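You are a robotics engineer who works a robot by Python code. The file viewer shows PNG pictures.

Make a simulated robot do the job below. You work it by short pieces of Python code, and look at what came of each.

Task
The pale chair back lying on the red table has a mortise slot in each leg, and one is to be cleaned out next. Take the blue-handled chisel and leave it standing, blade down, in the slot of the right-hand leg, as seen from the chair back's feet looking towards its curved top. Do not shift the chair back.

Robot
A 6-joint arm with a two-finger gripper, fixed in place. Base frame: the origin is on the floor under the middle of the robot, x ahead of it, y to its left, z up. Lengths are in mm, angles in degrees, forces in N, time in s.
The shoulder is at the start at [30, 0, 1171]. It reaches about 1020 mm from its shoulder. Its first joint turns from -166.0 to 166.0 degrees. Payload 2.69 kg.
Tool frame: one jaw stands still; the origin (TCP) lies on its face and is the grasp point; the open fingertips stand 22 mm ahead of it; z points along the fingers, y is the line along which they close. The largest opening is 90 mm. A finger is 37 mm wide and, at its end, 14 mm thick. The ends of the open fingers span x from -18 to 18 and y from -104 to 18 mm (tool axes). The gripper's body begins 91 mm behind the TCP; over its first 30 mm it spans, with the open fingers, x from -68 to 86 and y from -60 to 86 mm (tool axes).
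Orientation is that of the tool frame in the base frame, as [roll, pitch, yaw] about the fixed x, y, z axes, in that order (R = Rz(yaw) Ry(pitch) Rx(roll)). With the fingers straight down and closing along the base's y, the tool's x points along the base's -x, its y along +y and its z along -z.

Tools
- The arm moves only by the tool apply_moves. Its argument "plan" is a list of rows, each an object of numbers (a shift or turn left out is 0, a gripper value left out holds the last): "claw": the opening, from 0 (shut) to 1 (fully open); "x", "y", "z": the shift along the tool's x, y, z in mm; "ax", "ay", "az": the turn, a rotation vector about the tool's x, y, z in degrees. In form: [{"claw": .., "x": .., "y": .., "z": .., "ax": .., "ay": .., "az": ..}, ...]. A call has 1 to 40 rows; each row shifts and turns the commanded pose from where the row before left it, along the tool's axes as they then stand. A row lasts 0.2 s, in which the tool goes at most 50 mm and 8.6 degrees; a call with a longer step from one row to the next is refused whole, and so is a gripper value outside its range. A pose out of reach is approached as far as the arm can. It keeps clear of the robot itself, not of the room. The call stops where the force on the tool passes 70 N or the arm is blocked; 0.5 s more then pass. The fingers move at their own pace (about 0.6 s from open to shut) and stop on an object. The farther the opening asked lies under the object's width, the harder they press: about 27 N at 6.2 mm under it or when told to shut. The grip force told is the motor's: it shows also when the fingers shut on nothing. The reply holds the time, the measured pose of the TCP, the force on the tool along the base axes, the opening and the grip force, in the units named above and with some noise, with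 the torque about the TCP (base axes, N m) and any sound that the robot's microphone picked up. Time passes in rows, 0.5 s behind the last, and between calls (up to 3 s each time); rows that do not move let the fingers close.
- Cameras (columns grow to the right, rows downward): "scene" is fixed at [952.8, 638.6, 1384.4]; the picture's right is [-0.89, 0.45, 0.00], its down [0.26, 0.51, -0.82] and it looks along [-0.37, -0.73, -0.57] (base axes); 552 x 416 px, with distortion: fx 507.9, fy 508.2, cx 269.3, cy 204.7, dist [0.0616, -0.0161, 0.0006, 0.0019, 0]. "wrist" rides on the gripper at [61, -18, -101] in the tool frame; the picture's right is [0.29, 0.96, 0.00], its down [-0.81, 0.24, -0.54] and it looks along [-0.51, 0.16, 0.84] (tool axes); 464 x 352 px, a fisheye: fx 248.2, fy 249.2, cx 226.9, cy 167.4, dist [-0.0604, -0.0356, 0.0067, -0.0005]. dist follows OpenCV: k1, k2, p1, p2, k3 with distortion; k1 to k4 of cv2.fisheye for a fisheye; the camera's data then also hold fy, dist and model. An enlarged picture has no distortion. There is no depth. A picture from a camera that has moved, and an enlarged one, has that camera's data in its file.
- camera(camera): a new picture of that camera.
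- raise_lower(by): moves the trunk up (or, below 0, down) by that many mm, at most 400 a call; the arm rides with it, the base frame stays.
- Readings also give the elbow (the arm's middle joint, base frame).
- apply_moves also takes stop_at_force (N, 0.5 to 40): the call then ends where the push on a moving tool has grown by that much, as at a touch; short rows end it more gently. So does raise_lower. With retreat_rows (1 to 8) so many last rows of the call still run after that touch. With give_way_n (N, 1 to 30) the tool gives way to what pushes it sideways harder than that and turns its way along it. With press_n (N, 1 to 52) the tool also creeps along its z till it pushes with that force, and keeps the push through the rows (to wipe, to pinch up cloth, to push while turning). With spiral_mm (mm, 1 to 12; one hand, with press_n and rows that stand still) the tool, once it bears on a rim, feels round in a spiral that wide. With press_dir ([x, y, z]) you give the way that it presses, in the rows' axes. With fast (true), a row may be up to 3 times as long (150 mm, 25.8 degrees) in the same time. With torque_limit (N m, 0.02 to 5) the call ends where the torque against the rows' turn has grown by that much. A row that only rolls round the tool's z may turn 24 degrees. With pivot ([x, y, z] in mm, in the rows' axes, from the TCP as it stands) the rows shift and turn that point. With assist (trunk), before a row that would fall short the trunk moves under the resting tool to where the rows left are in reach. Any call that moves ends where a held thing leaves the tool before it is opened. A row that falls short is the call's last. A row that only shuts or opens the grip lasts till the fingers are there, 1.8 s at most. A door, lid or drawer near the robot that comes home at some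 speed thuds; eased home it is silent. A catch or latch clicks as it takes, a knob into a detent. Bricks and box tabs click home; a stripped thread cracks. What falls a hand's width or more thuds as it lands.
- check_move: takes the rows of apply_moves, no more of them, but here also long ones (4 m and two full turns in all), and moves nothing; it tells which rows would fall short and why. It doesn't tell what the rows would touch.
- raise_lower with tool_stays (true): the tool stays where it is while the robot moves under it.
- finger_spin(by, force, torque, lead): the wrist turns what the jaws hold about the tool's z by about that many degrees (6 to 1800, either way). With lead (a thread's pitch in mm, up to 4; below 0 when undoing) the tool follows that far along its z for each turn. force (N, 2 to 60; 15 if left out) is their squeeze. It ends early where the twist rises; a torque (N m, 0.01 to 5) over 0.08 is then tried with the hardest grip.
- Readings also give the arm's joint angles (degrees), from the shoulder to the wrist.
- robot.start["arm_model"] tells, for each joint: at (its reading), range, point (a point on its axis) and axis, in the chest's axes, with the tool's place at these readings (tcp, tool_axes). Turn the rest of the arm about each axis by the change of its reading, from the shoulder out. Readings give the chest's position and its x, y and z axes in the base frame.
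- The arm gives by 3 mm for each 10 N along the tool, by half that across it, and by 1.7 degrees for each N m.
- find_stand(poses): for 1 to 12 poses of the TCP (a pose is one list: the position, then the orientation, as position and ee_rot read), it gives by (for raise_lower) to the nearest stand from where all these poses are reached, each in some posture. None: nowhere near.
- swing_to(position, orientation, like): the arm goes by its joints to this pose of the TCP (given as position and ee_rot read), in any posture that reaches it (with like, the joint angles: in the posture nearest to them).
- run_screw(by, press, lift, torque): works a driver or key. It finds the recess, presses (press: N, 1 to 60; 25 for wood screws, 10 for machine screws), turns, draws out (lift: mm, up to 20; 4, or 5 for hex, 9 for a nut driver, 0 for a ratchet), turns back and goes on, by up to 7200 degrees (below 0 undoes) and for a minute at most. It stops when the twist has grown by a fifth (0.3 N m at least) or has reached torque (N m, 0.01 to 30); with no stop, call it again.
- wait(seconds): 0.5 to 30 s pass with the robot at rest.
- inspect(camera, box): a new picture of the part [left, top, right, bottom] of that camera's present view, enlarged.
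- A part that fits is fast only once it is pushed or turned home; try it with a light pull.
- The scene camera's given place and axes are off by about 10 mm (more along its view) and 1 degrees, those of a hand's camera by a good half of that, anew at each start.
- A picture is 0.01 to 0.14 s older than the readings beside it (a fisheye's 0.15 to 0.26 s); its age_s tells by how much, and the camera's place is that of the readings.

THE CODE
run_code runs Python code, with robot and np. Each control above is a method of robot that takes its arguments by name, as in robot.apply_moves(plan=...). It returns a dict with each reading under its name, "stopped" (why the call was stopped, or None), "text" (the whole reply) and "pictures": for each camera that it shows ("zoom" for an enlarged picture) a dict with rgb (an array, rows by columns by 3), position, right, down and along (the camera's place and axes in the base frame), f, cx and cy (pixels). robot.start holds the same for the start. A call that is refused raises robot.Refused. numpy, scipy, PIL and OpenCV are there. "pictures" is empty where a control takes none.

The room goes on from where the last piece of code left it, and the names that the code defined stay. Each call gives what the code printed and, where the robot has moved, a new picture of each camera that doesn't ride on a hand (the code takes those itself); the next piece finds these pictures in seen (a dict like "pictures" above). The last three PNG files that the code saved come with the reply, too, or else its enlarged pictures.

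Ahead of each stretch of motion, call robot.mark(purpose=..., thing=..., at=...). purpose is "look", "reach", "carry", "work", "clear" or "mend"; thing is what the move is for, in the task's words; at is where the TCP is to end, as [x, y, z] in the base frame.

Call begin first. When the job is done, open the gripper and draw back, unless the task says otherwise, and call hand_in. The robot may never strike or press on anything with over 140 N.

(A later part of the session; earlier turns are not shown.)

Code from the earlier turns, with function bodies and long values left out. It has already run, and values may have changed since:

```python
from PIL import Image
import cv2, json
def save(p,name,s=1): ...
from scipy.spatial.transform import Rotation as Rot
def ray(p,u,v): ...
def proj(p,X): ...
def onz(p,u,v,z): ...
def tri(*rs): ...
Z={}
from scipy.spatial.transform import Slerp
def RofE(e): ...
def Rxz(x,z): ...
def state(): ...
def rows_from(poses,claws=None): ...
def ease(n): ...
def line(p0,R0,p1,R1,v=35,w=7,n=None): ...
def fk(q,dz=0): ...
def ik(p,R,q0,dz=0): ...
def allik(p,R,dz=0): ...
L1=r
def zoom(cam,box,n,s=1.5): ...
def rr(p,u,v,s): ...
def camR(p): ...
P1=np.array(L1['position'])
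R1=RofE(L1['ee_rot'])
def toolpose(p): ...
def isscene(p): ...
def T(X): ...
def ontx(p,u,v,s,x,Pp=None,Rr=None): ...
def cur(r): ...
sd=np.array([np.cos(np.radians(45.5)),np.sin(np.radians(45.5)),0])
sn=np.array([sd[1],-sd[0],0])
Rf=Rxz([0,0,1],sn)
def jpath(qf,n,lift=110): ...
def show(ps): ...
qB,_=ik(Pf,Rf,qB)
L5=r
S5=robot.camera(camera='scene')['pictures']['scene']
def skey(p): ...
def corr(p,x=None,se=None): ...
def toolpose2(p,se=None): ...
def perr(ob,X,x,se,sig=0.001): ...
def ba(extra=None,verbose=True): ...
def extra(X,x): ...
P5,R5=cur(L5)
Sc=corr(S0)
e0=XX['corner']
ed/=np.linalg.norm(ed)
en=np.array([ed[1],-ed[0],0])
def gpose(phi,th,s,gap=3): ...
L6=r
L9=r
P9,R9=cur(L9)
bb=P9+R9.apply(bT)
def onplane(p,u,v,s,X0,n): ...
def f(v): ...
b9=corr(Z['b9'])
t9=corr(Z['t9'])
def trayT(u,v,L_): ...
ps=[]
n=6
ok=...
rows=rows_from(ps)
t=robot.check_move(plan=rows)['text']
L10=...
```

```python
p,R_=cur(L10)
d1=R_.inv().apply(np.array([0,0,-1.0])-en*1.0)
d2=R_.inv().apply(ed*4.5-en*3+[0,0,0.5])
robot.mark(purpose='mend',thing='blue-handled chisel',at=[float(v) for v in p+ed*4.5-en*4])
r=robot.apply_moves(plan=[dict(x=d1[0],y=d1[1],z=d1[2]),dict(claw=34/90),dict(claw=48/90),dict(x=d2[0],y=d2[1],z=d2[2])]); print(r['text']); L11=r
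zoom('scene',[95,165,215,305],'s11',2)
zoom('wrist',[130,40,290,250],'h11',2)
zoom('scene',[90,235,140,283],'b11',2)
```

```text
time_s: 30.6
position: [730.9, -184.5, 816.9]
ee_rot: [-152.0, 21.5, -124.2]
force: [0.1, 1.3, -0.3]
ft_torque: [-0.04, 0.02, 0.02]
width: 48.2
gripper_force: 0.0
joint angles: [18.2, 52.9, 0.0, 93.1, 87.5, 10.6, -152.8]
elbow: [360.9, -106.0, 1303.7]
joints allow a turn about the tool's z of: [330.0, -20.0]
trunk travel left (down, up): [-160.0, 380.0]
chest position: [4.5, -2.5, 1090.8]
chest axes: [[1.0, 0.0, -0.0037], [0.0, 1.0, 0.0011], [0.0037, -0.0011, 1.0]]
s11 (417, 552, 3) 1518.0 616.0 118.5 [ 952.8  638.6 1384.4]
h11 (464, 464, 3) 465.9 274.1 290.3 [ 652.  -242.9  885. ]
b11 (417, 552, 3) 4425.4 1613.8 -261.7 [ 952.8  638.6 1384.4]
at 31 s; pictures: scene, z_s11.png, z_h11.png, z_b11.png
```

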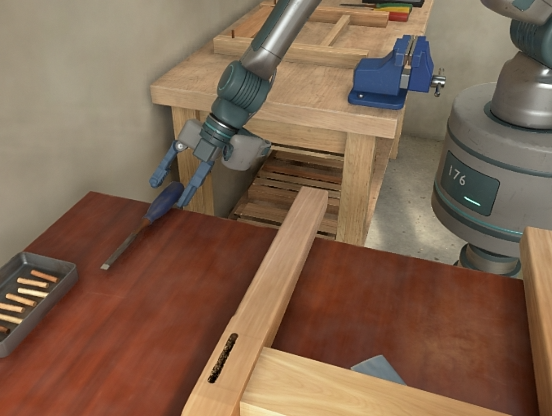

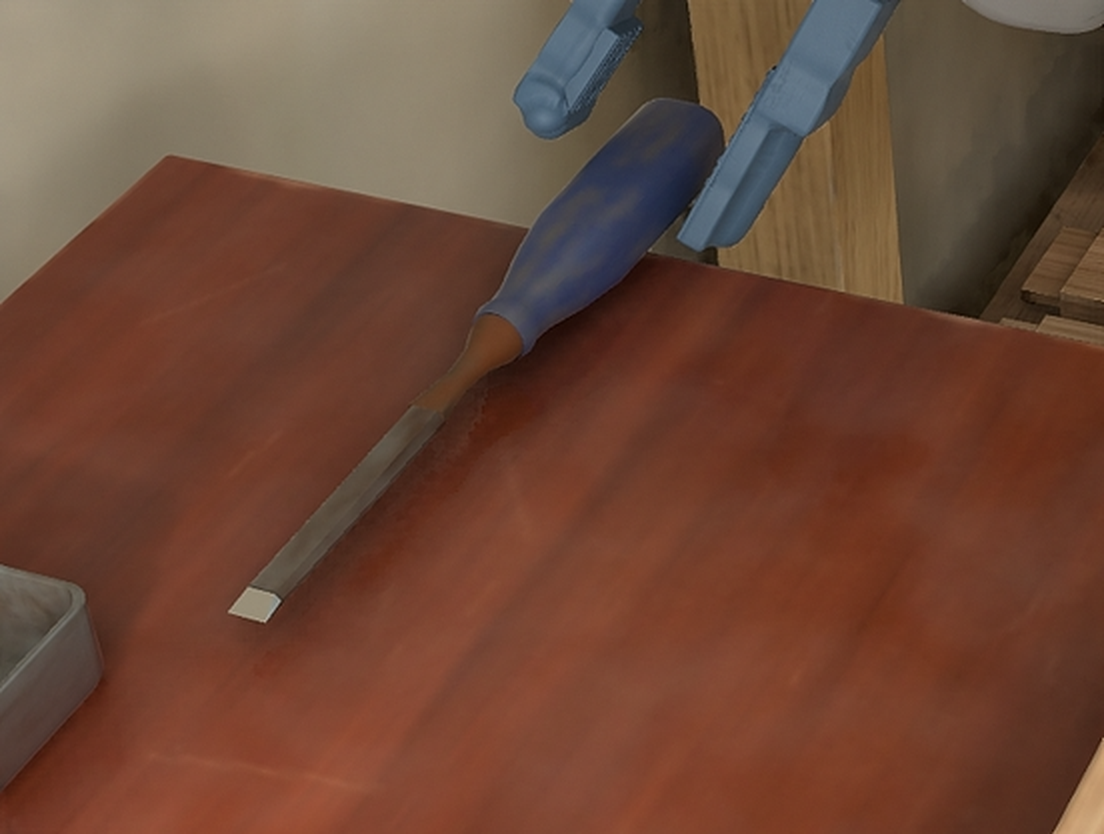

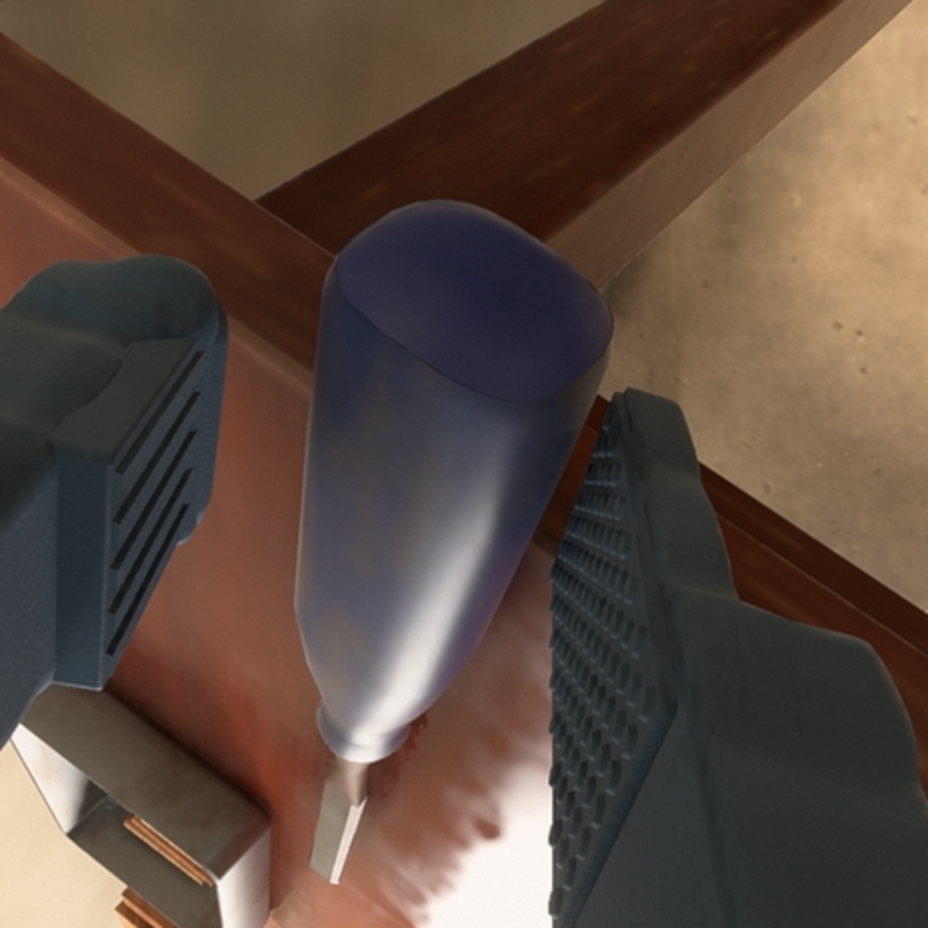

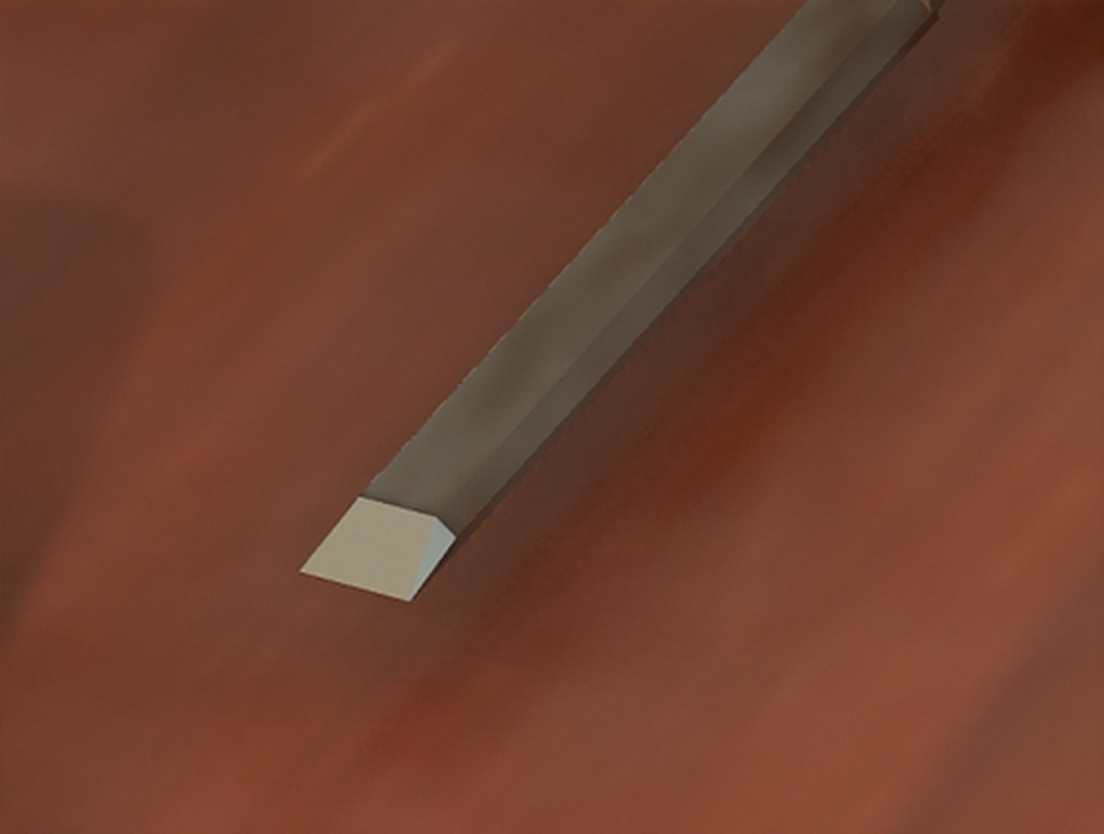

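```python
h11=corr(Z['h11']);s11=corr(Z['s11']);b11=corr(Z['b11']);P11,R11=cur(L11)
print('bevel',tri(rr(b11,436,517,2),rr(h11,331,883,2)),tri(rr(b11,360,497,2),rr(h11,310,867,2)))
tA=onz(b11,300/2,571/2,811);tB=onz(b11,411/2,601/2,811);print(tA,tB)
print('butt top',tri(rr(h11,425,357,2),rr(s11,680,100,2)), 'centre',onz(h11,475/2,301/2,813.3))
bc=onz(h11,475/2,301/2,813.3); tip=(tA+tB)/2; a2=tip-bc;a2[2]=0;print(np.linalg.norm(a2));a2/=np.linalg.norm(a2);print(a2,(bc-e0)@en)
for uv in [(0,160),(305,383),(545,540)]:
    X=onz(h11,uv[0]/2,uv[1]/2,799.5);print('edge',X.round(1),((X-e0)@en).round(1))
Rr=Rot.from_rotvec(np.radians(3)*a2)*Rxz(-a2,[0,0,-1])
gp=bc+a2*(-(bc-e0)@en-23.5)
g0=R11.inv().apply(gp-P11); g1=np.array([0,-19.5,-9]);print(g0)
n=8;sl=Slerp([0,1],Rot.concatenate([R11,Rr]));ps=[]
for i,k in enumerate(ease(n)):
    RR=sl(min(1,k*1.15)); g=g0+(g1-g0)*np.array([min(1,k*1.15),k**3,k**1.5]); ps.append((gp-RR.apply(g),RR))
    cs=np.array([ps[-1][0]+RR.apply(c_) for c_ in [(-18.5,0,22),(-18.5,8,22),(-18.5,-55,16)]]);print(((cs-e0)@en).round(1),cs[:,2].round(1))
rows=rows_from(ps);print(robot.check_move(plan=rows)['text'],ps[-1][0])
```

```text
bevel (array([906.8, -41.5, 815.5]), [0.2, 0.2]) (array([912.7, -47.8, 815.5]), [0.0, 0.0])
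[919.68219009 -45.06090775 811.        ] [911.12930909 -36.13695431 811.        ]
butt top (array([ 729.6, -218.9,  825.5]), [1.7, 1.7]) centre [ 729.50993557 -218.87689788  813.3       ]
257.5660830449818
[0.72174027 0.69216399 0.        ] -49.402138481790146
edge [ 836.5 -257.6  799.5] -1.4
edge [ 789.3 -207.2  799.5] 1.1
edge [ 752.6 -173.9  799.5] -1.3
[  4.92712334 -19.89481702  12.76229291]
[ 1.8  1.8 -1. ] [805.6 802.1 834.6]
[ 1.4  1.4 -0.7] [805.  801.8 831.9]
[ 1.   1.  -0.4] [803.4 800.7 827.1]
[ 0.5  0.4 -0.4] [800.8 798.7 820.2]
[-0.5 -0.5 -1. ] [797.2 795.9 811.8]
[-1.8 -1.8 -2.4] [793.2 792.6 802.8]
[-3.6 -3.5 -4.6] [789.2 789.3 794.3]
[-4.5 -4.3 -5.8] [785.8 786.2 788.9]
[-4.5 -4.3 -5.8] [783.4 783.8 786.5]
every row is in reach [ 734.39982608 -186.55376634  805.33288533]
at 31 s; pictures: scene
```

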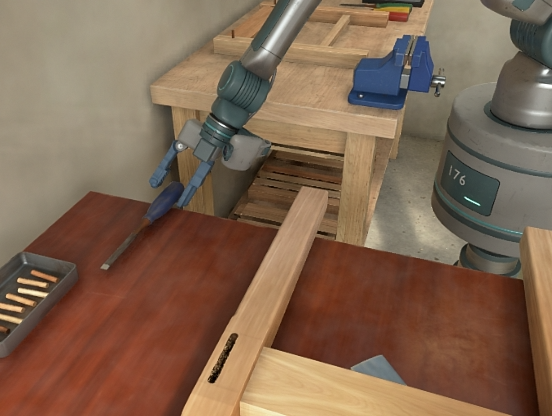

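```python
g1=np.array([0,-19.5,-10]);ps=[]
for i,k in enumerate(ease(n)):
    RR=sl(min(1,k*1.15)); g=g0+(g1-g0)*np.array([min(1,k*1.15),k**3,k**1.5]); pp=gp-RR.apply(g)
    cmax=max((pp+RR.apply(c_)-e0)@en for c_ in [(-18.5,0,22),(-18.5,8,22),(-18.5,-55,16)])
    lim=[9,-2,-4.5][min(i,2)]
    if cmax>lim: pp=pp-en*(cmax-lim)
    ps.append((pp,RR))
rows=rows_from(ps)
robot.mark(purpose='mend',thing='blue-handled chisel',at=[float(v) for v in ps[-1][0]])
r=robot.apply_moves(plan=rows,stop_at_force=4); print(r['text']); L12=r
W12=robot.camera(camera='wrist')['pictures']['wrist']; save(W12,'w12.png',2)
zoom('scene',[95,165,215,305],'s12',2)
```

```text
time_s: 32.6
position: [732.2, -186.1, 805.2]
ee_rot: [176.8, 0.3, -135.8]
force: [-0.6, -0.8, -0.3]
ft_torque: [0.03, 0.01, -0.01]
width: 48.2
gripper_force: 0.2
joint angles: [15.4, 67.9, 0.0, 53.2, 2.0, 61.0, -60.5]
elbow: [407.9, -103.9, 1206.3]
joints allow a turn about the tool's z of: [230.0, -110.0]
trunk travel left (down, up): [-160.0, 380.0]
chest position: [5.0, -2.4, 1090.8]
chest axes: [[1.0, 0.0, -0.0042], [0.0, 1.0, 0.001], [0.0042, -0.001, 1.0]]
s12 (417, 552, 3) 1518.0 616.0 118.5 [ 952.8  638.6 1384.4]
at 33 s; pictures: scene, w12.png, z_s12.png
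```

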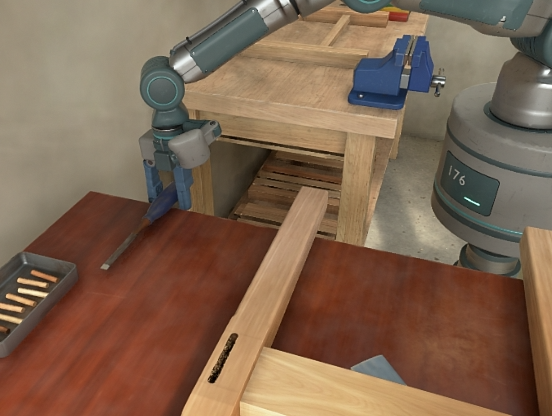

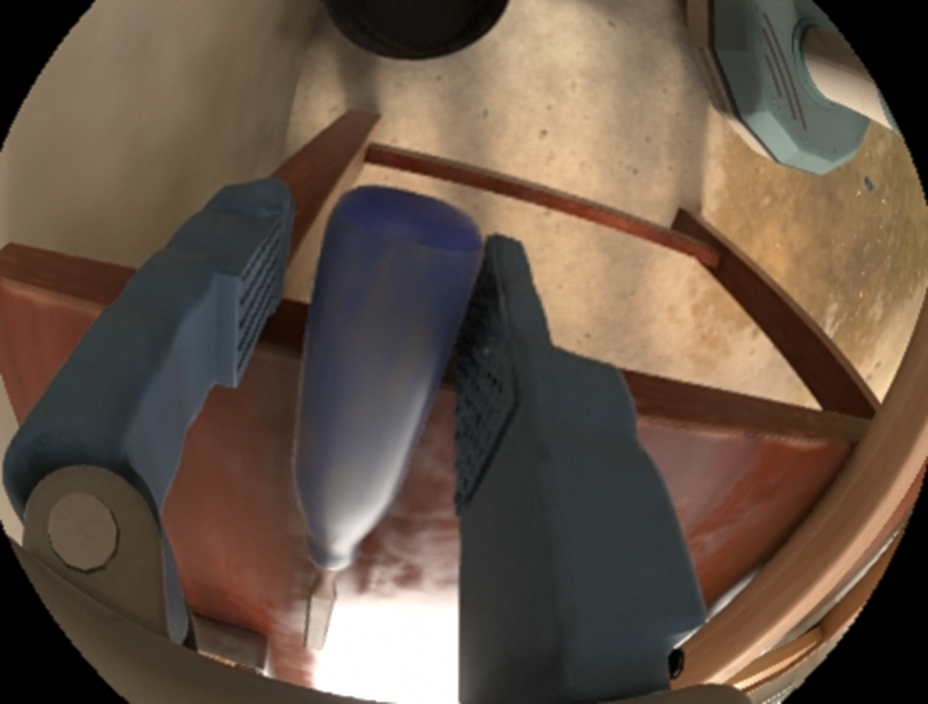

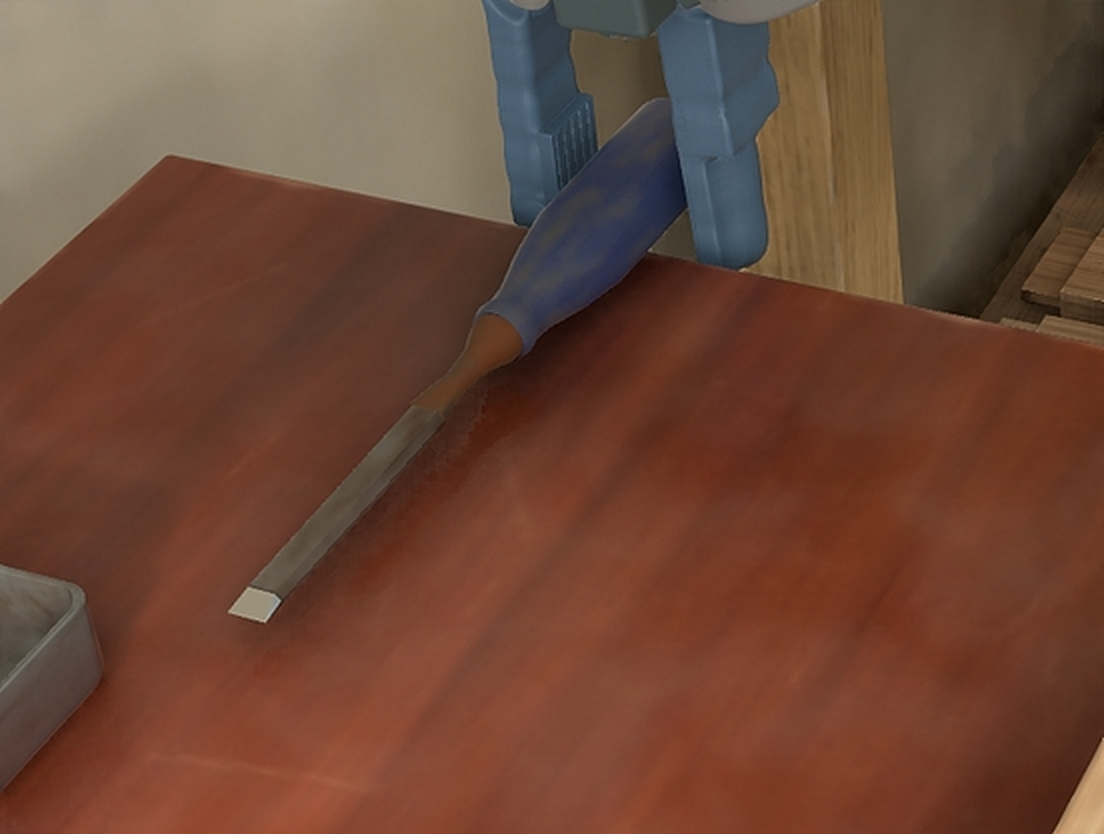

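```python
p,R_=cur(L12);print(R_.inv().apply(gp-p),R_.inv().apply(tip-p))
gap=-R_.inv().apply(gp-p)[1]-16.2
r=robot.apply_moves(plan=[dict(y=-gap,x=-1,claw=39/90),dict(claw=0.0),dict()]); print(r['text']); L13=r
W13=robot.camera(camera='wrist')['pictures']['wrist']; save(W13,'w13.png',2)
zoom('wrist',[125,265,205,345],'t13',2)
zoom('scene',[90,235,140,283],'b13',2)
P13,R13=cur(L13)
tipT=R13.inv().apply(tip-P13);print(tipT)
DZ=-80
q0,_=ik(P13,R13,L13['joint angles'],DZ)
Pf=np.array([835,270,915.])-Rf.apply(tipT);qB,e=ik(Pf,Rf,qB,DZ);print(Pf,qB,e)
for u in np.linspace(0,1,11):
    p_,R_=fk(q0+(qB-q0)*u,DZ);print(p_.round(),(p_+R_.apply(tipT)).round(),R_.inv().apply([0,0,-1]).round(2))
```

```text
[ -1.16446328 -21.3169537   -9.29845679] [-232.80759067  -23.12116511   -5.88091864]
time_s: 33.4
position: [737.6, -189.0, 804.0]
ee_rot: [176.9, -0.2, -135.9]
force: [-0.6, 0.0, -0.1]
mean force: [0.02, -0.34, -0.05]
ft_torque: [-0.03, 0.02, 0.0]
width: 27.3
gripper_force: 26.9
joint angles: [15.4, 69.3, 0.0, 50.3, 1.5, 62.9, -60.2]
elbow: [408.5, -104.4, 1197.0]
joints allow a turn about the tool's z of: [230.0, -110.0]
trunk travel left (down, up): [-160.0, 380.0]
chest position: [5.2, -2.5, 1090.8]
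chest axes: [[1.0, 0.0, -0.0044], [0.0, 1.0, 0.0011], [0.0044, -0.0011, 1.0]]
t13 (464, 464, 3) 737.9 489.4 -309.4 [ 710.3 -246.4  903.5]
b13 (417, 552, 3) 4425.4 1613.8 -261.7 [ 952.8  638.6 1384.4]
[-230.93534594  -16.71931784   -8.72308797]
[ 829.50302165  251.96084588 1145.93534594] [-33.54157038  66.24375082   0.          41.00396303 -93.58681239
  78.59731925 -72.39271667] 4.360157924234541e-13
[ 738. -189.  804.] [915. -41. 811.] [-0.   -0.05  1.  ]
[ 746. -163.  816.] [894.  14. 794.] [-0.14  0.01  0.99]
[ 758. -138.  834.] [872.  57. 780.] [-0.27  0.06  0.96]
[ 773. -110.  857.] [852.  91. 771.] [-0.41  0.09  0.91]
[790. -78. 886.] [836. 117. 768.] [-0.55  0.11  0.83]
[807. -40. 920.] [825. 138. 772.] [-0.67  0.12  0.73]
[823.   5. 958.] [821. 158. 784.] [-0.78  0.11  0.61]
[ 835.   56. 1001.] [821. 178. 805.] [-0.88  0.09  0.48]
[ 842.  115. 1047.] [825. 203. 833.] [-0.94  0.07  0.33]
[ 841.  181. 1096.] [831. 233. 870.] [-0.99  0.03  0.17]
[ 830.  252. 1146.] [835. 270. 915.] [-1.  0. -0.]
at 33 s; pictures: scene, w13.png, z_t13.png, z_b13.png
```

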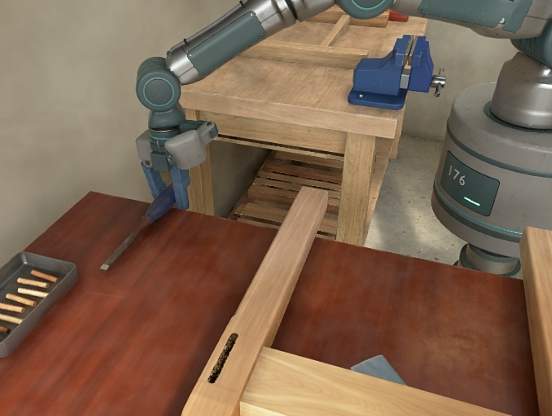

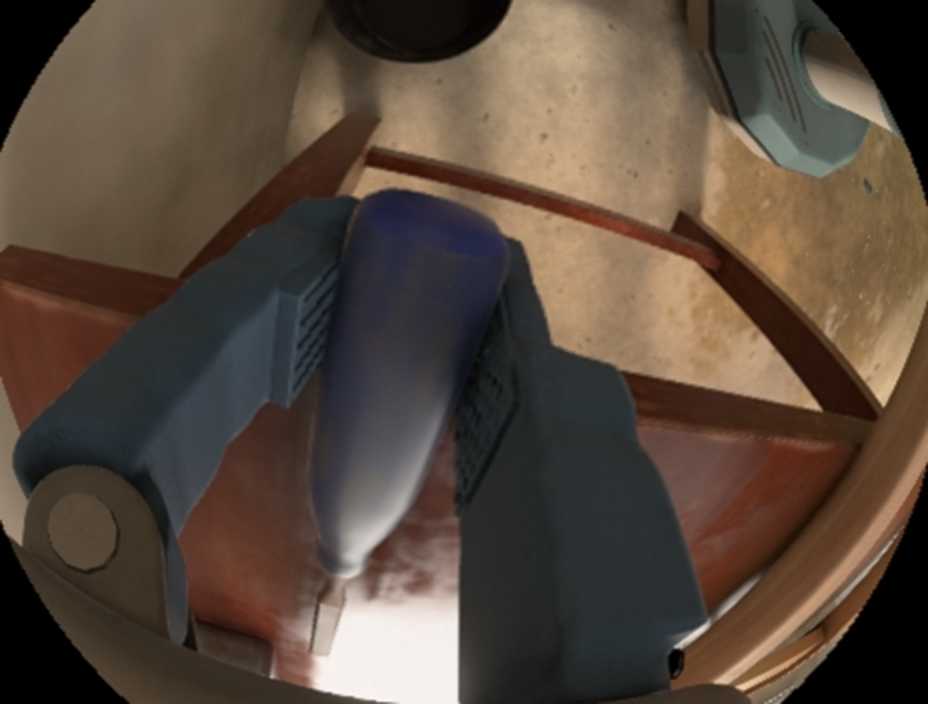

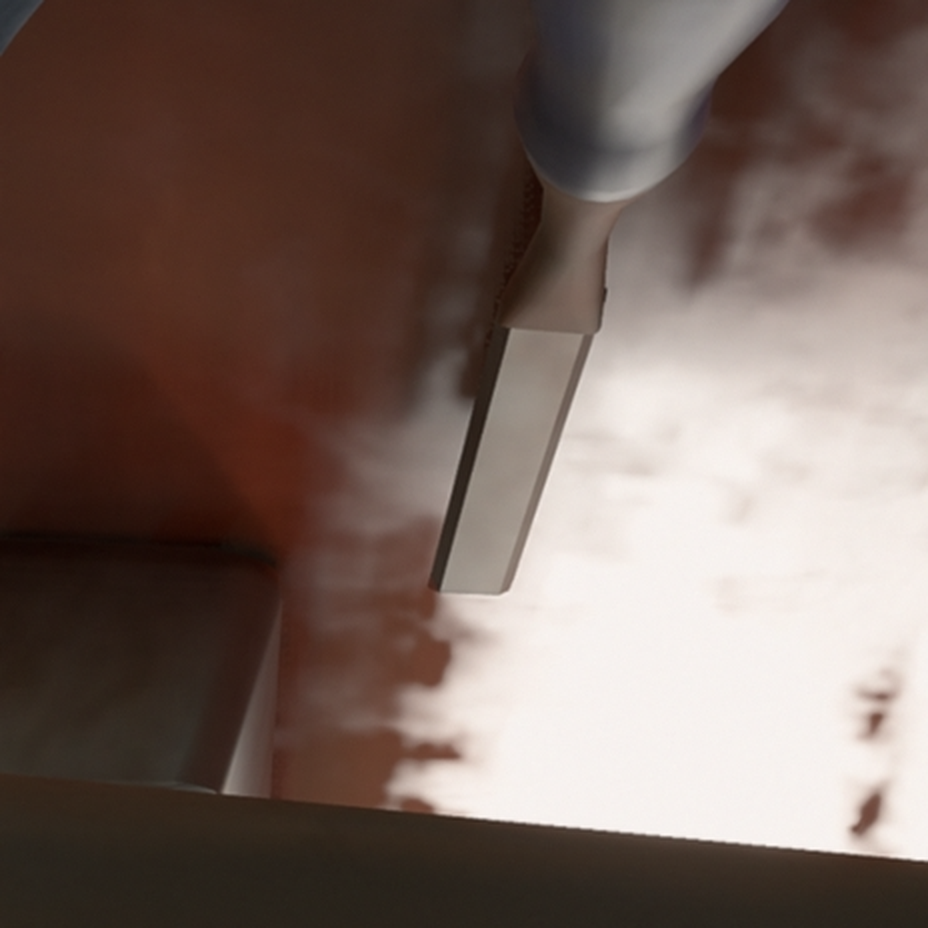

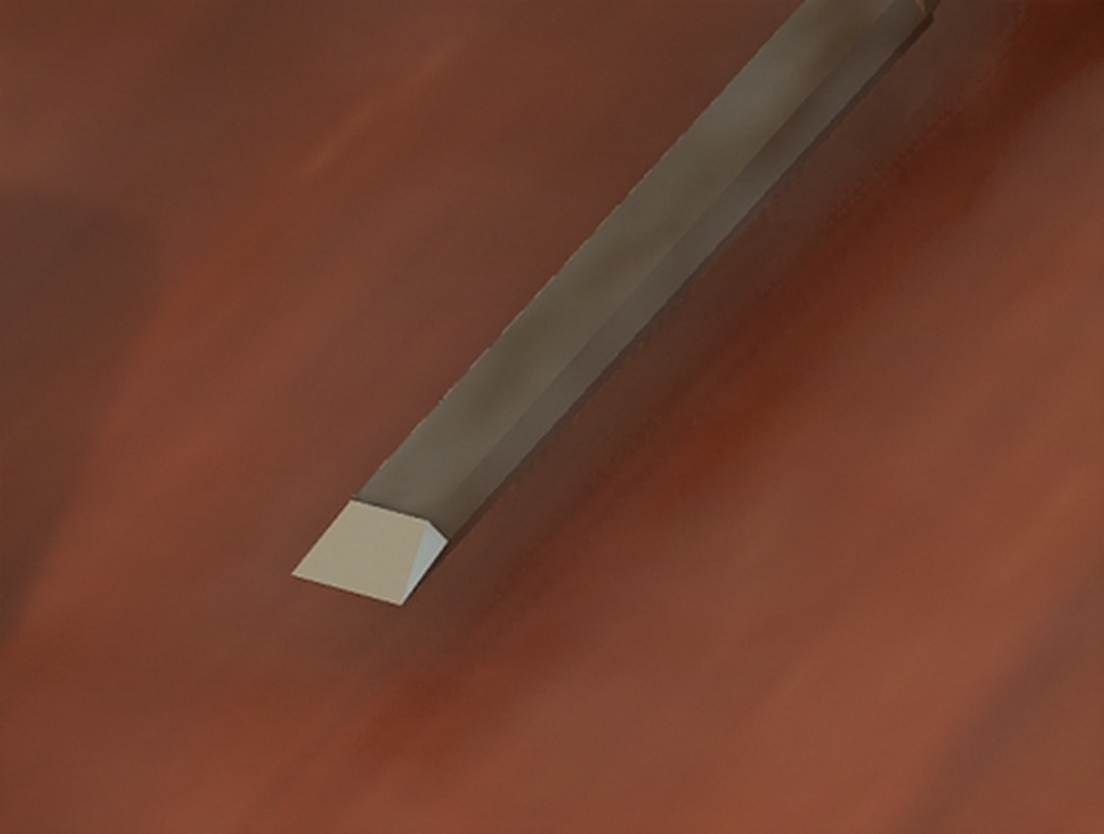

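```python
robot.mark(purpose='carry',thing='blue-handled chisel',at=[float(v) for v in Pf])
ps=line(P13,R13,P13+[0,0,35],R13,n=4)
r=robot.apply_moves(plan=rows_from(ps)); print(r['text']); L14=r
W14=robot.camera(camera='wrist')['pictures']['wrist']; save(W14,'w14.png',2)
zoom('wrist',[125,265,205,345],'t14',2)
```

```text
time_s: 34.7
position: [736.7, -188.2, 840.2]
ee_rot: [177.2, 0.2, -136.0]
force: [-0.3, 0.0, -1.9]
ft_torque: [-0.04, 0.06, -0.01]
width: 27.3
gripper_force: 27.1
joint angles: [15.5, 65.8, 0.0, 51.9, 1.8, 64.4, -60.4]
elbow: [399.9, -102.4, 1220.8]
joints allow a turn about the tool's z of: [230.0, -110.0]
trunk travel left (down, up): [-160.0, 380.0]
chest position: [5.1, -2.5, 1090.8]
chest axes: [[1.0, 0.0, -0.0044], [0.0, 1.0, 0.0011], [0.0044, -0.0011, 1.0]]
t14 (464, 464, 3) 737.9 489.4 -309.4 [ 708.8 -248.   939.2]
at 35 s; pictures: scene, w14.png, z_t14.png
```

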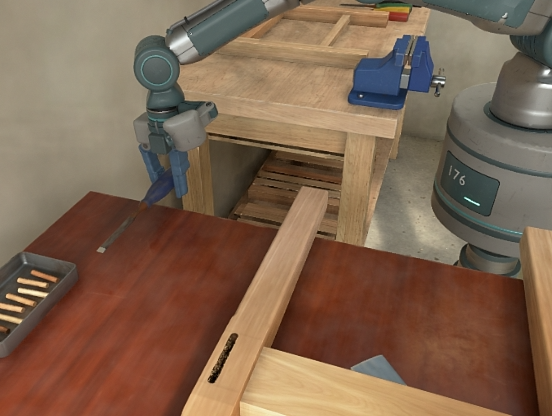

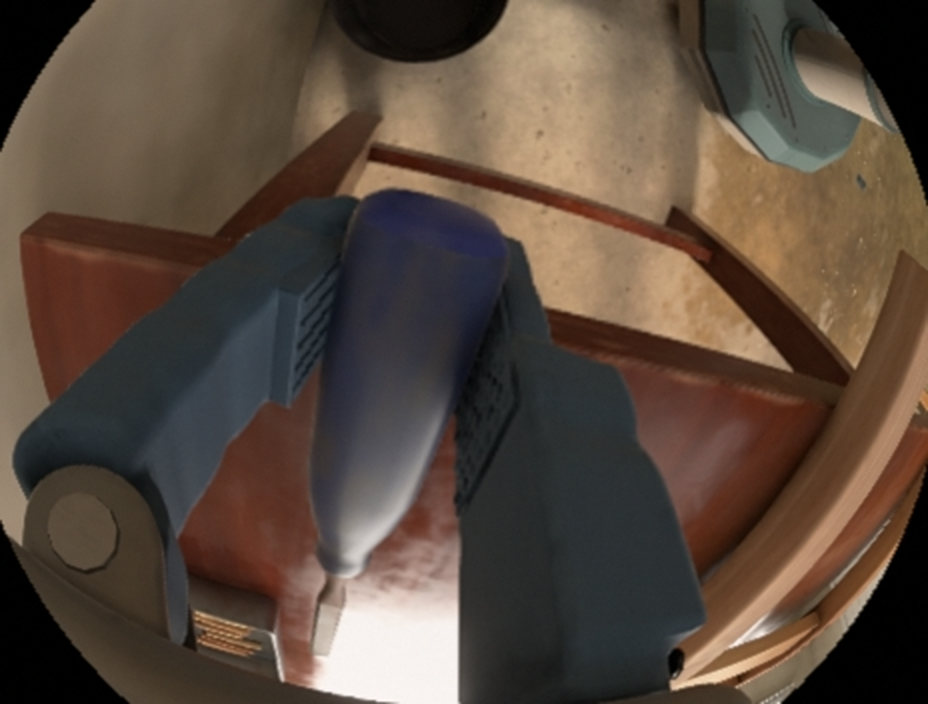

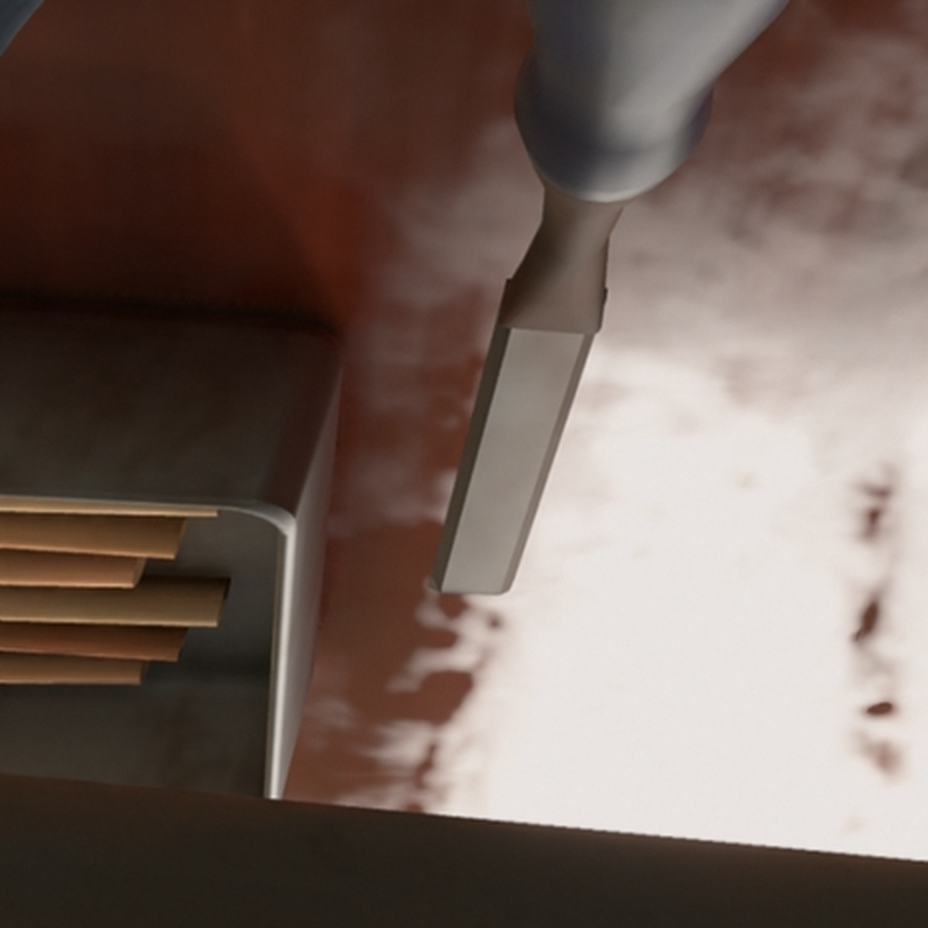

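```python
P14,R14=cur(L14)
Rrel=Rxz(-a2,[0,0,-1]).inv()*R13
Rf2=Rf*Rrel
tipG=np.array([833,268.5,912.]);Pf=tipG-Rf2.apply(tipT)
q0,_=ik(P14,R14,L14['joint angles'],DZ);qB,e=ik(Pf,Rf2,qB,DZ)
t0=P14+R14.apply(tipT);B=[t0,t0+[-10,90,35],np.array([870,190,935.]),tipG]
n=23;ps=[]
for k in ease(n):
    _,RR=fk(q0+(qB-q0)*k,DZ);tt=(1-k)**3*B[0]+3*k*(1-k)**2*B[1]+3*k*k*(1-k)*B[2]+k**3*B[3]
    ps.append((tt-RR.apply(tipT),RR))
rows=rows_from(ps);q=q0
for i,(p_,R_) in enumerate(ps):
    q,e=ik(p_,R_,q,DZ)
    if i%2==0: print(i,p_.round(),(p_+R_.apply(tipT)).round(),q.round(),round(e,1), round(np.linalg.norm([rows[i-1][k] for k in('ax','ay','az')]),1),round(np.linalg.norm([rows[i-1][k] for k in 'xyz']),1))
t=robot.check_move(plan=rows+[dict(x=-80),dict(z=-70)])['text'];print(t)
if t.startswith('every'):
    robot.mark(purpose='carry',thing='blue-handled chisel',at=[float(v) for v in Pf])
    r=robot.apply_moves(plan=rows); print(r['text']); L15=r
    W15=robot.camera(camera='wrist')['pictures']['wrist']; save(W15,'w15.png',2)
    zoom('wrist',[125,265,205,345],'t15',2)
    zoom('scene',[165,300,265,395],'s15',2)
```

```text
0 [ 737. -188.  840.] [915. -40. 849.] [ 15.  67.   0.  49.   2.  66. -60.] 0.0 2.3 13.3
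2 [ 749. -190.  859.] [913. -27. 854.] [ 14.  69.   0.  43.  -3.  70. -62.] 0.0 3.6 12.9
4 [ 768. -188.  888.] [910.  -6. 862.] [ 12.  72.   0.  32.  -9.  78. -66.] 0.0 5.0 19.2
6 [ 794. -175.  926.] [906.  21. 872.] [  8.  80.   0.  12. -16.  89. -73.] 4.3 6.1 25.4
8 [ 823. -147.  970.] [899.  54. 883.] [  3.  78.   0.  12. -26.  88. -78.] 16.8 6.7 31.2
10 [ 850. -103. 1017.] [891.  90. 894.] [ -2.  76.   0.  12. -35.  87. -83.] 25.5 7.0 35.9
12 [ 870.  -44. 1060.] [881. 128. 905.] [ -9.  75.   0.  12. -46.  86. -87.] 28.9 7.0 38.5
14 [ 879.   24. 1096.] [871. 165. 912.] [-15.  75.   0.  12. -56.  84. -90.] 27.0 6.7 38.5
16 [ 877.   93. 1122.] [860. 198. 917.] [-21.  75.   0.  12. -66.  83. -91.] 20.3 6.2 36.0
18 [ 865.  155. 1138.] [850. 227. 918.] [-26.  77.   0.  12. -75.  82. -91.] 10.6 5.4 31.3
20 [ 849.  205. 1144.] [842. 248. 916.] [-30.  78.   0.  12. -82.  82. -90.] 0.1 4.3 24.9
22 [ 833.  240. 1144.] [835. 264. 913.] [-33.  85.   0.   2. -88.  83. -94.] 6.7 3.1 17.5
would fall short: row 6, 7, 8, 9, 10, 11, 12, 13, 14, 15, 16, 17, 18, 19 (row 6: the arm is stretched; short by 10.0 mm and 2.0 degrees; another posture of the arm reaches the last pose; with assist the robot looks for a place from which the rows are in reach)
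at 35 s; pictures: scene
```

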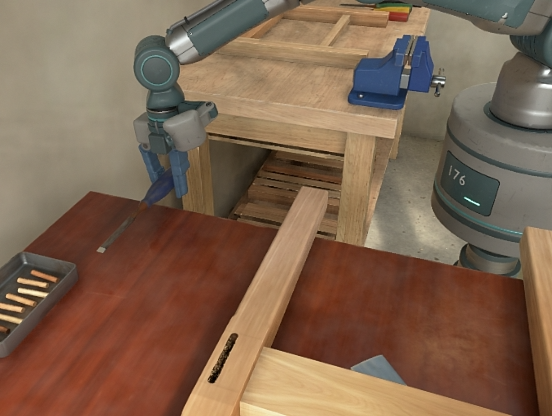

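```python
ps=[]
for k in ease(n):
    pp,RR=fk(q0+(qB-q0)*k,DZ);tt=pp+RR.apply(tipT);tt[2]=t0[2]+(tipG[2]-t0[2])*(1-(1-k)**2.5)+8*np.sin(np.pi*k)
    ps.append((tt-RR.apply(tipT),RR))
rows=rows_from(ps);q=q0
for i,(p_,R_) in enumerate(ps):
    q,e=ik(p_,R_,q,DZ)
    if i%2==0: print(i,p_.round(),(p_+R_.apply(tipT)).round(),q.round(),round(e,1), round(np.linalg.norm([rows[i-1][k] for k in('ax','ay','az')]),1),round(np.linalg.norm([rows[i-1][k] for k in 'xyz']),1))
t=robot.check_move(plan=rows+[dict(x=-80),dict(z=-70)])['text'];print(t)
if t.startswith('every'):
    robot.mark(purpose='carry',thing='blue-handled chisel',at=[float(v) for v in Pf])
    r=robot.apply_moves(plan=rows); print(r['text']); L15=r
    W15=robot.camera(camera='wrist')['pictures']['wrist']; save(W15,'w15.png',2)
    zoom('wrist',[125,265,205,345],'t15',2)
    zoom('scene',[165,300,265,395],'s15',2)
```

```text
0 [ 737. -188.  840.] [915. -40. 849.] [ 15.  67.   0.  49.   2.  66. -60.] 0.0 2.3 15.2
2 [ 741. -176.  862.] [905. -12. 857.] [ 13.  66.   0.  49.  -3.  68. -61.] 0.0 3.6 14.6
4 [ 748. -158.  895.] [890.  23. 869.] [ 10.  64.   0.  47.  -9.  71. -63.] 0.0 5.0 20.5
6 [ 760. -135.  936.] [871.  61. 881.] [  5.  63.   0.  45. -17.  75. -65.] 0.0 6.1 25.1
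8 [ 776. -106.  981.] [852.  94. 893.] [  0.  63.   0.  41. -26.  79. -69.] 0.0 6.7 28.5
10 [ 794.  -70. 1025.] [835. 122. 903.] [ -5.  63.   0.  37. -36.  82. -74.] 0.0 7.0 30.6
12 [ 813.  -26. 1066.] [825. 146. 910.] [-11.  64.   0.  33. -46.  83. -78.] 0.0 7.0 31.7
14 [ 830.   27. 1098.] [822. 168. 914.] [-16.  65.   0.  31. -56.  83. -81.] 0.0 6.7 31.9
16 [ 840.   85. 1121.] [823. 190. 916.] [-21.  66.   0.  31. -67.  82. -82.] 0.0 6.2 31.3
18 [ 842.  143. 1135.] [827. 215. 915.] [-26.  67.   0.  32. -76.  81. -81.] 0.0 5.4 29.5
20 [ 838.  196. 1141.] [831. 239. 914.] [-30.  68.   0.  33. -84.  81. -78.] 0.0 4.3 25.7
22 [ 830.  237. 1143.] [833. 261. 913.] [-33.  69.   0.  34. -90.  81. -77.] 0.0 3.1 19.4
every row is in reach
time_s: 40.5
position: [825.7, 250.5, 1142.1]
ee_rot: [75.2, -89.4, 57.1]
force: [-0.8, 0.0, -0.9]
ft_torque: [0.02, 0.04, 0.03]
width: 27.3
gripper_force: 27.0
joint angles: [-33.9, 67.4, 0.0, 38.6, -92.6, 81.9, -74.2]
elbow: [355.7, 217.8, 1210.5]
joints allow a turn about the tool's z of: [240.0, -90.0]
trunk travel left (down, up): [-160.0, 380.0]
chest position: [4.2, 2.2, 1089.0]
chest axes: [[1.0, 0.0, -0.0039], [0.0, 1.0, -0.002], [0.0039, 0.002, 1.0]]
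t15 (464, 464, 3) 737.9 489.4 -309.4 [ 772.6  338.  1200.2]
s15 (417, 552, 3) 2260.6 516.8 -422.0 [ 952.8  638.6 1384.4]
at 40 s; pictures: scene, w15.png, z_t15.png, z_s15.png
```

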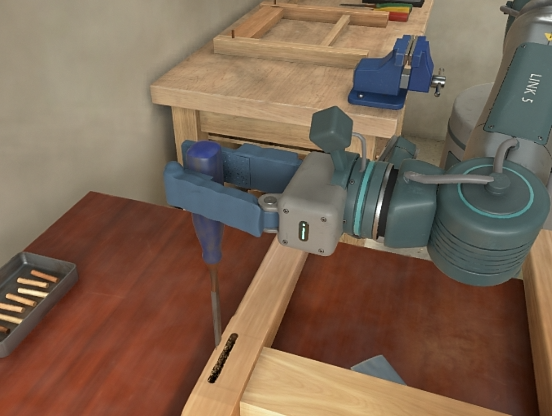

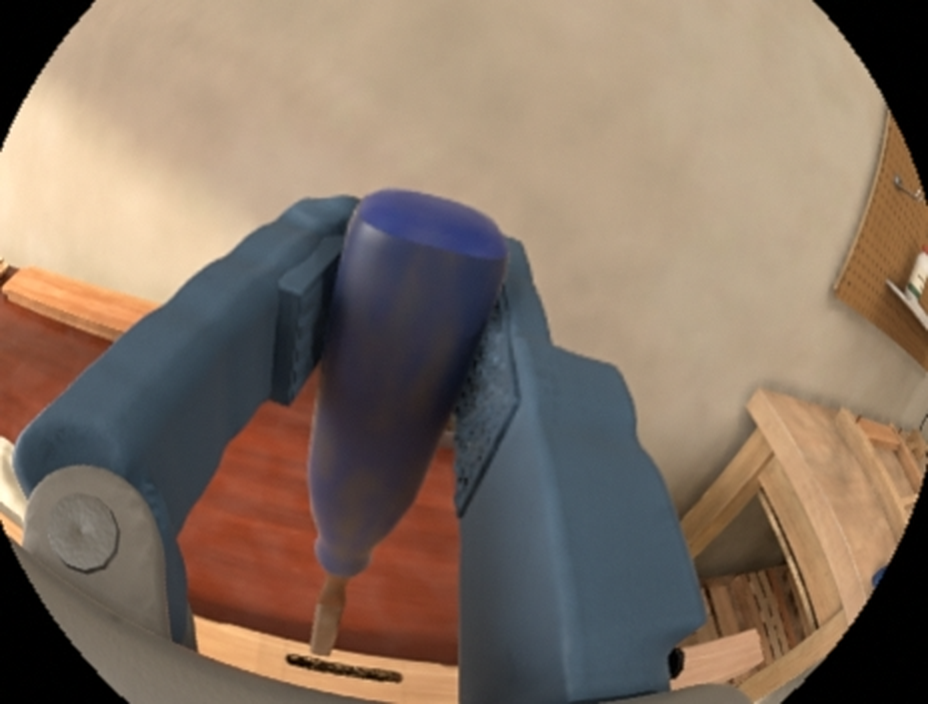

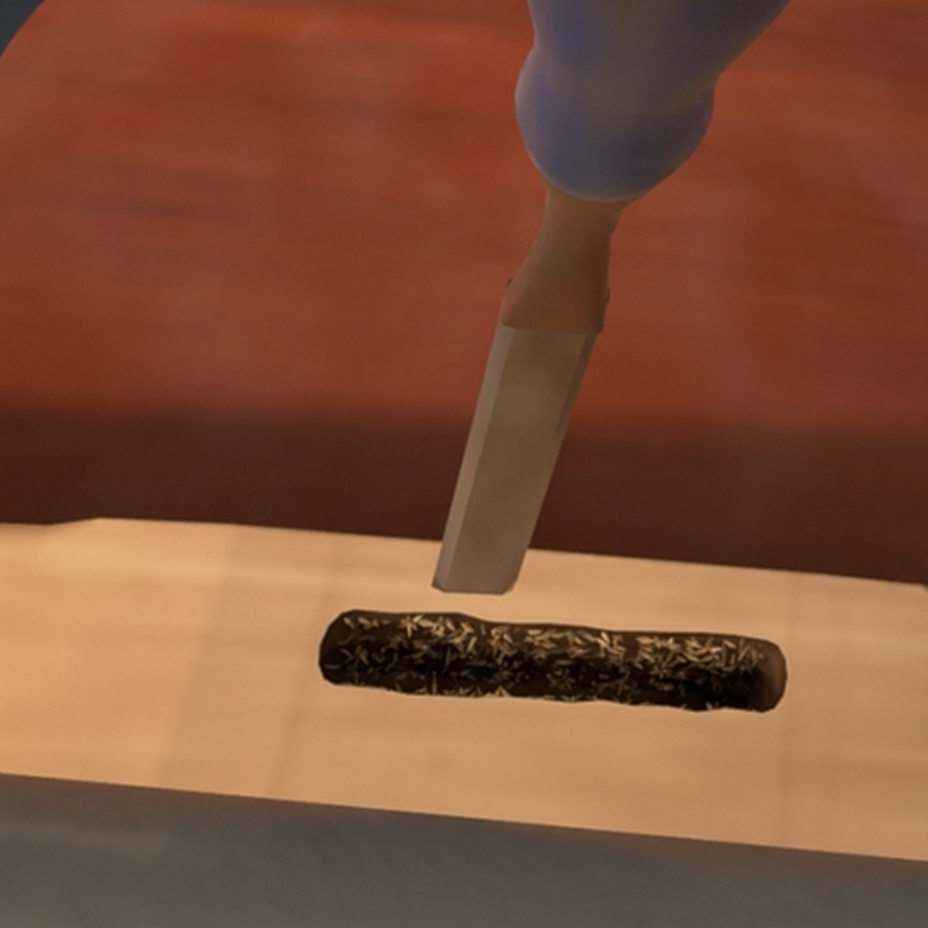

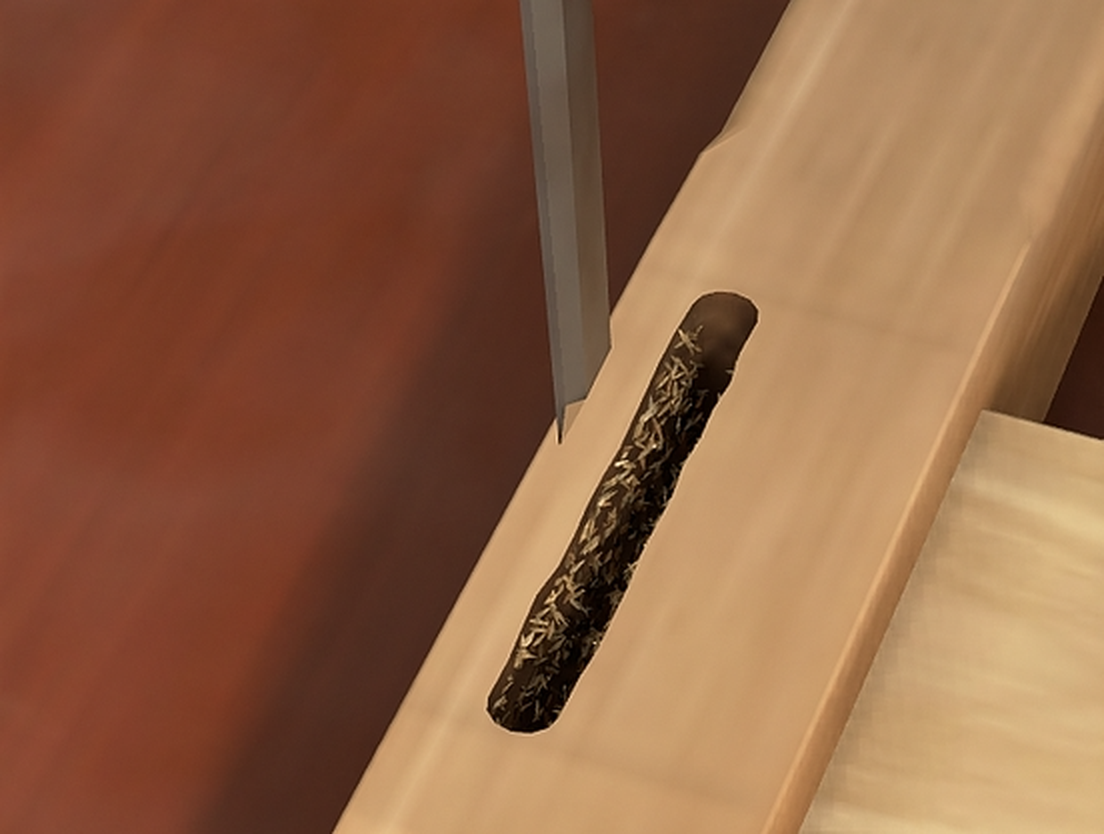

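```python
t15=corr(Z['t15']);s15=corr(Z['s15']);P15,R15=cur(L15)
O=np.array([822,257,872.])
def SL(X): d=np.array(X)-O; return np.array([d@sd,d@sn,X[2]]).round(1)
for nme,w_,s_ in [('bevB',(441,591),(586,397)),('bevA',(504,594),(611,347)),('slotB',(320,648),(518,731)),('slotA',(787,675),(730,293)),('kink',(487,622),(560,566))]:
    X,e=tri(rr(t15,*w_,2),rr(s15,*s_,2));print(nme,X,SL(X),e)
print('tip by kin',SL(P15+R15.apply(tipT)),'axis',(R15*Rrel.inv()).as_matrix().T.round(3))
def outline(p,z,roi):
    im=p['rgb'].astype(float);g=im[...,0];x0,y0,x1,y1=roi
    g=cv2.resize(g,None,fx=2,fy=2,interpolation=cv2.INTER_CUBIC);m=np.zeros(g.shape,np.uint8);m[y0:y1,x0:x1]=g[y0:y1,x0:x1]<135
    m=cv2.morphologyEx(m,cv2.MORPH_CLOSE,np.ones((5,5)))
    cs,_=cv2.findContours(m,cv2.RETR_EXTERNAL,cv2.CHAIN_APPROX_NONE);c_=max(cs,key=cv2.contourArea)[:,0]
    return np.array([SL(onz(p,(u+.5)/2-.5,(v+.5)/2-.5,z)) for u,v in c_[::2]])
ow=outline(t15,872,(300,602,800,725));os_=outline(s15,872,(560,280,770,745)) 
def outline2(p,z,poly):
    g=cv2.resize(p['rgb'][...,0].astype(float),None,fx=2,fy=2,interpolation=cv2.INTER_CUBIC);m=np.zeros(g.shape,np.uint8);cv2.fillPoly(m,[np.array(poly,np.int32)],1);m=(m*(g<135)).astype(np.uint8)
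    m=cv2.morphologyEx(m,cv2.MORPH_CLOSE,np.ones((5,5)))
    cs,_=cv2.findContours(m,cv2.RETR_EXTERNAL,cv2.CHAIN_APPROX_NONE);c_=max(cs,key=cv2.contourArea)[:,0]
    return np.array([SL(onz(p,(u+.5)/2-.5,(v+.5)/2-.5,z)) for u,v in c_[::2]])
os_=outline2(s15,872,[(690,270),(790,300),(570,750),(460,730)])
im=np.full((400,1100,3),255,np.uint8)
for k in range(-50,51,5): cv2.line(im,(550+k*10,0),(550+k*10,400),(220,220,220));
for k in range(-20,21,5): cv2.line(im,(0,200+k*10),(1100,200+k*10),(220,220,220) if k else (0,0,0))
for o_,col in ((ow,(255,0,0)),(os_,(0,0,255))):
    for s_,n_,_ in o_: cv2.circle(im,(int(550+s_*10),int(200+n_*10)),1,col,-1)
    print(o_[:,0].min(),o_[:,0].max(),[(k,o_[abs(o_[:,0]-k)<1.5,1].min(),o_[abs(o_[:,0]-k)<1.5,1].max()) for k in (-30,-15,0,10,20,30)])
Image.fromarray(im).save('outl.png')
zoom('wrist',[135,310,205,350],'sl15',2.5)
zoom('scene',[160,130,280,365],'all15',2)
```

```text
bevB [831.2 274.2 916.7] [ 18.7  -5.5 916.7] [1.2, 1.2]
bevA [825.  267.3 915.7] [  9.4  -5.1 915.7] [1.2, 1.2]
slotB [847.2 281.4 866.5] [ 35.1   0.9 866.5] [0.6, 0.6]
slotA [791.1 222.9 862.8] [-46.    1.9 862.8] [1.0, 1.0]
kink [832.3 258.9 865.8] [  8.6   6.  865.8] [0.8, 0.8]
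tip by kin [ 1.28e+01 -1.00e-01  9.11e+02] axis [[ 0.005  0.003  1.   ]
 [-0.702 -0.712  0.005]
 [ 0.712 -0.702 -0.001]]
-43.9 35.1 [(-30, np.float64(-7.2), np.float64(3.5)), (-15, np.float64(-6.6), np.float64(3.2)), (0, np.float64(-6.4), np.float64(3.5)), (10, np.float64(-6.6), np.float64(3.9)), (20, np.float64(-6.6), np.float64(4.1)), (30, np.float64(-5.8), np.float64(4.0))]
-38.9 38.9 [(-30, np.float64(-5.5), np.float64(4.8)), (-15, np.float64(-5.6), np.float64(4.7)), (0, np.float64(-5.3), np.float64(5.0)), (10, np.float64(-5.2), np.float64(4.8)), (20, np.float64(-5.3), np.float64(5.7)), (30, np.float64(-4.6), np.float64(5.4))]
sl15 (464, 464, 3) 1054.6 572.6 -687.3 [ 772.6  338.  1200.2]
all15 (417, 552, 3) 906.5 363.7 133.0 [ 952.8  638.6 1384.4]
at 40 s; pictures: outl.png, z_sl15.png, z_all15.png
```

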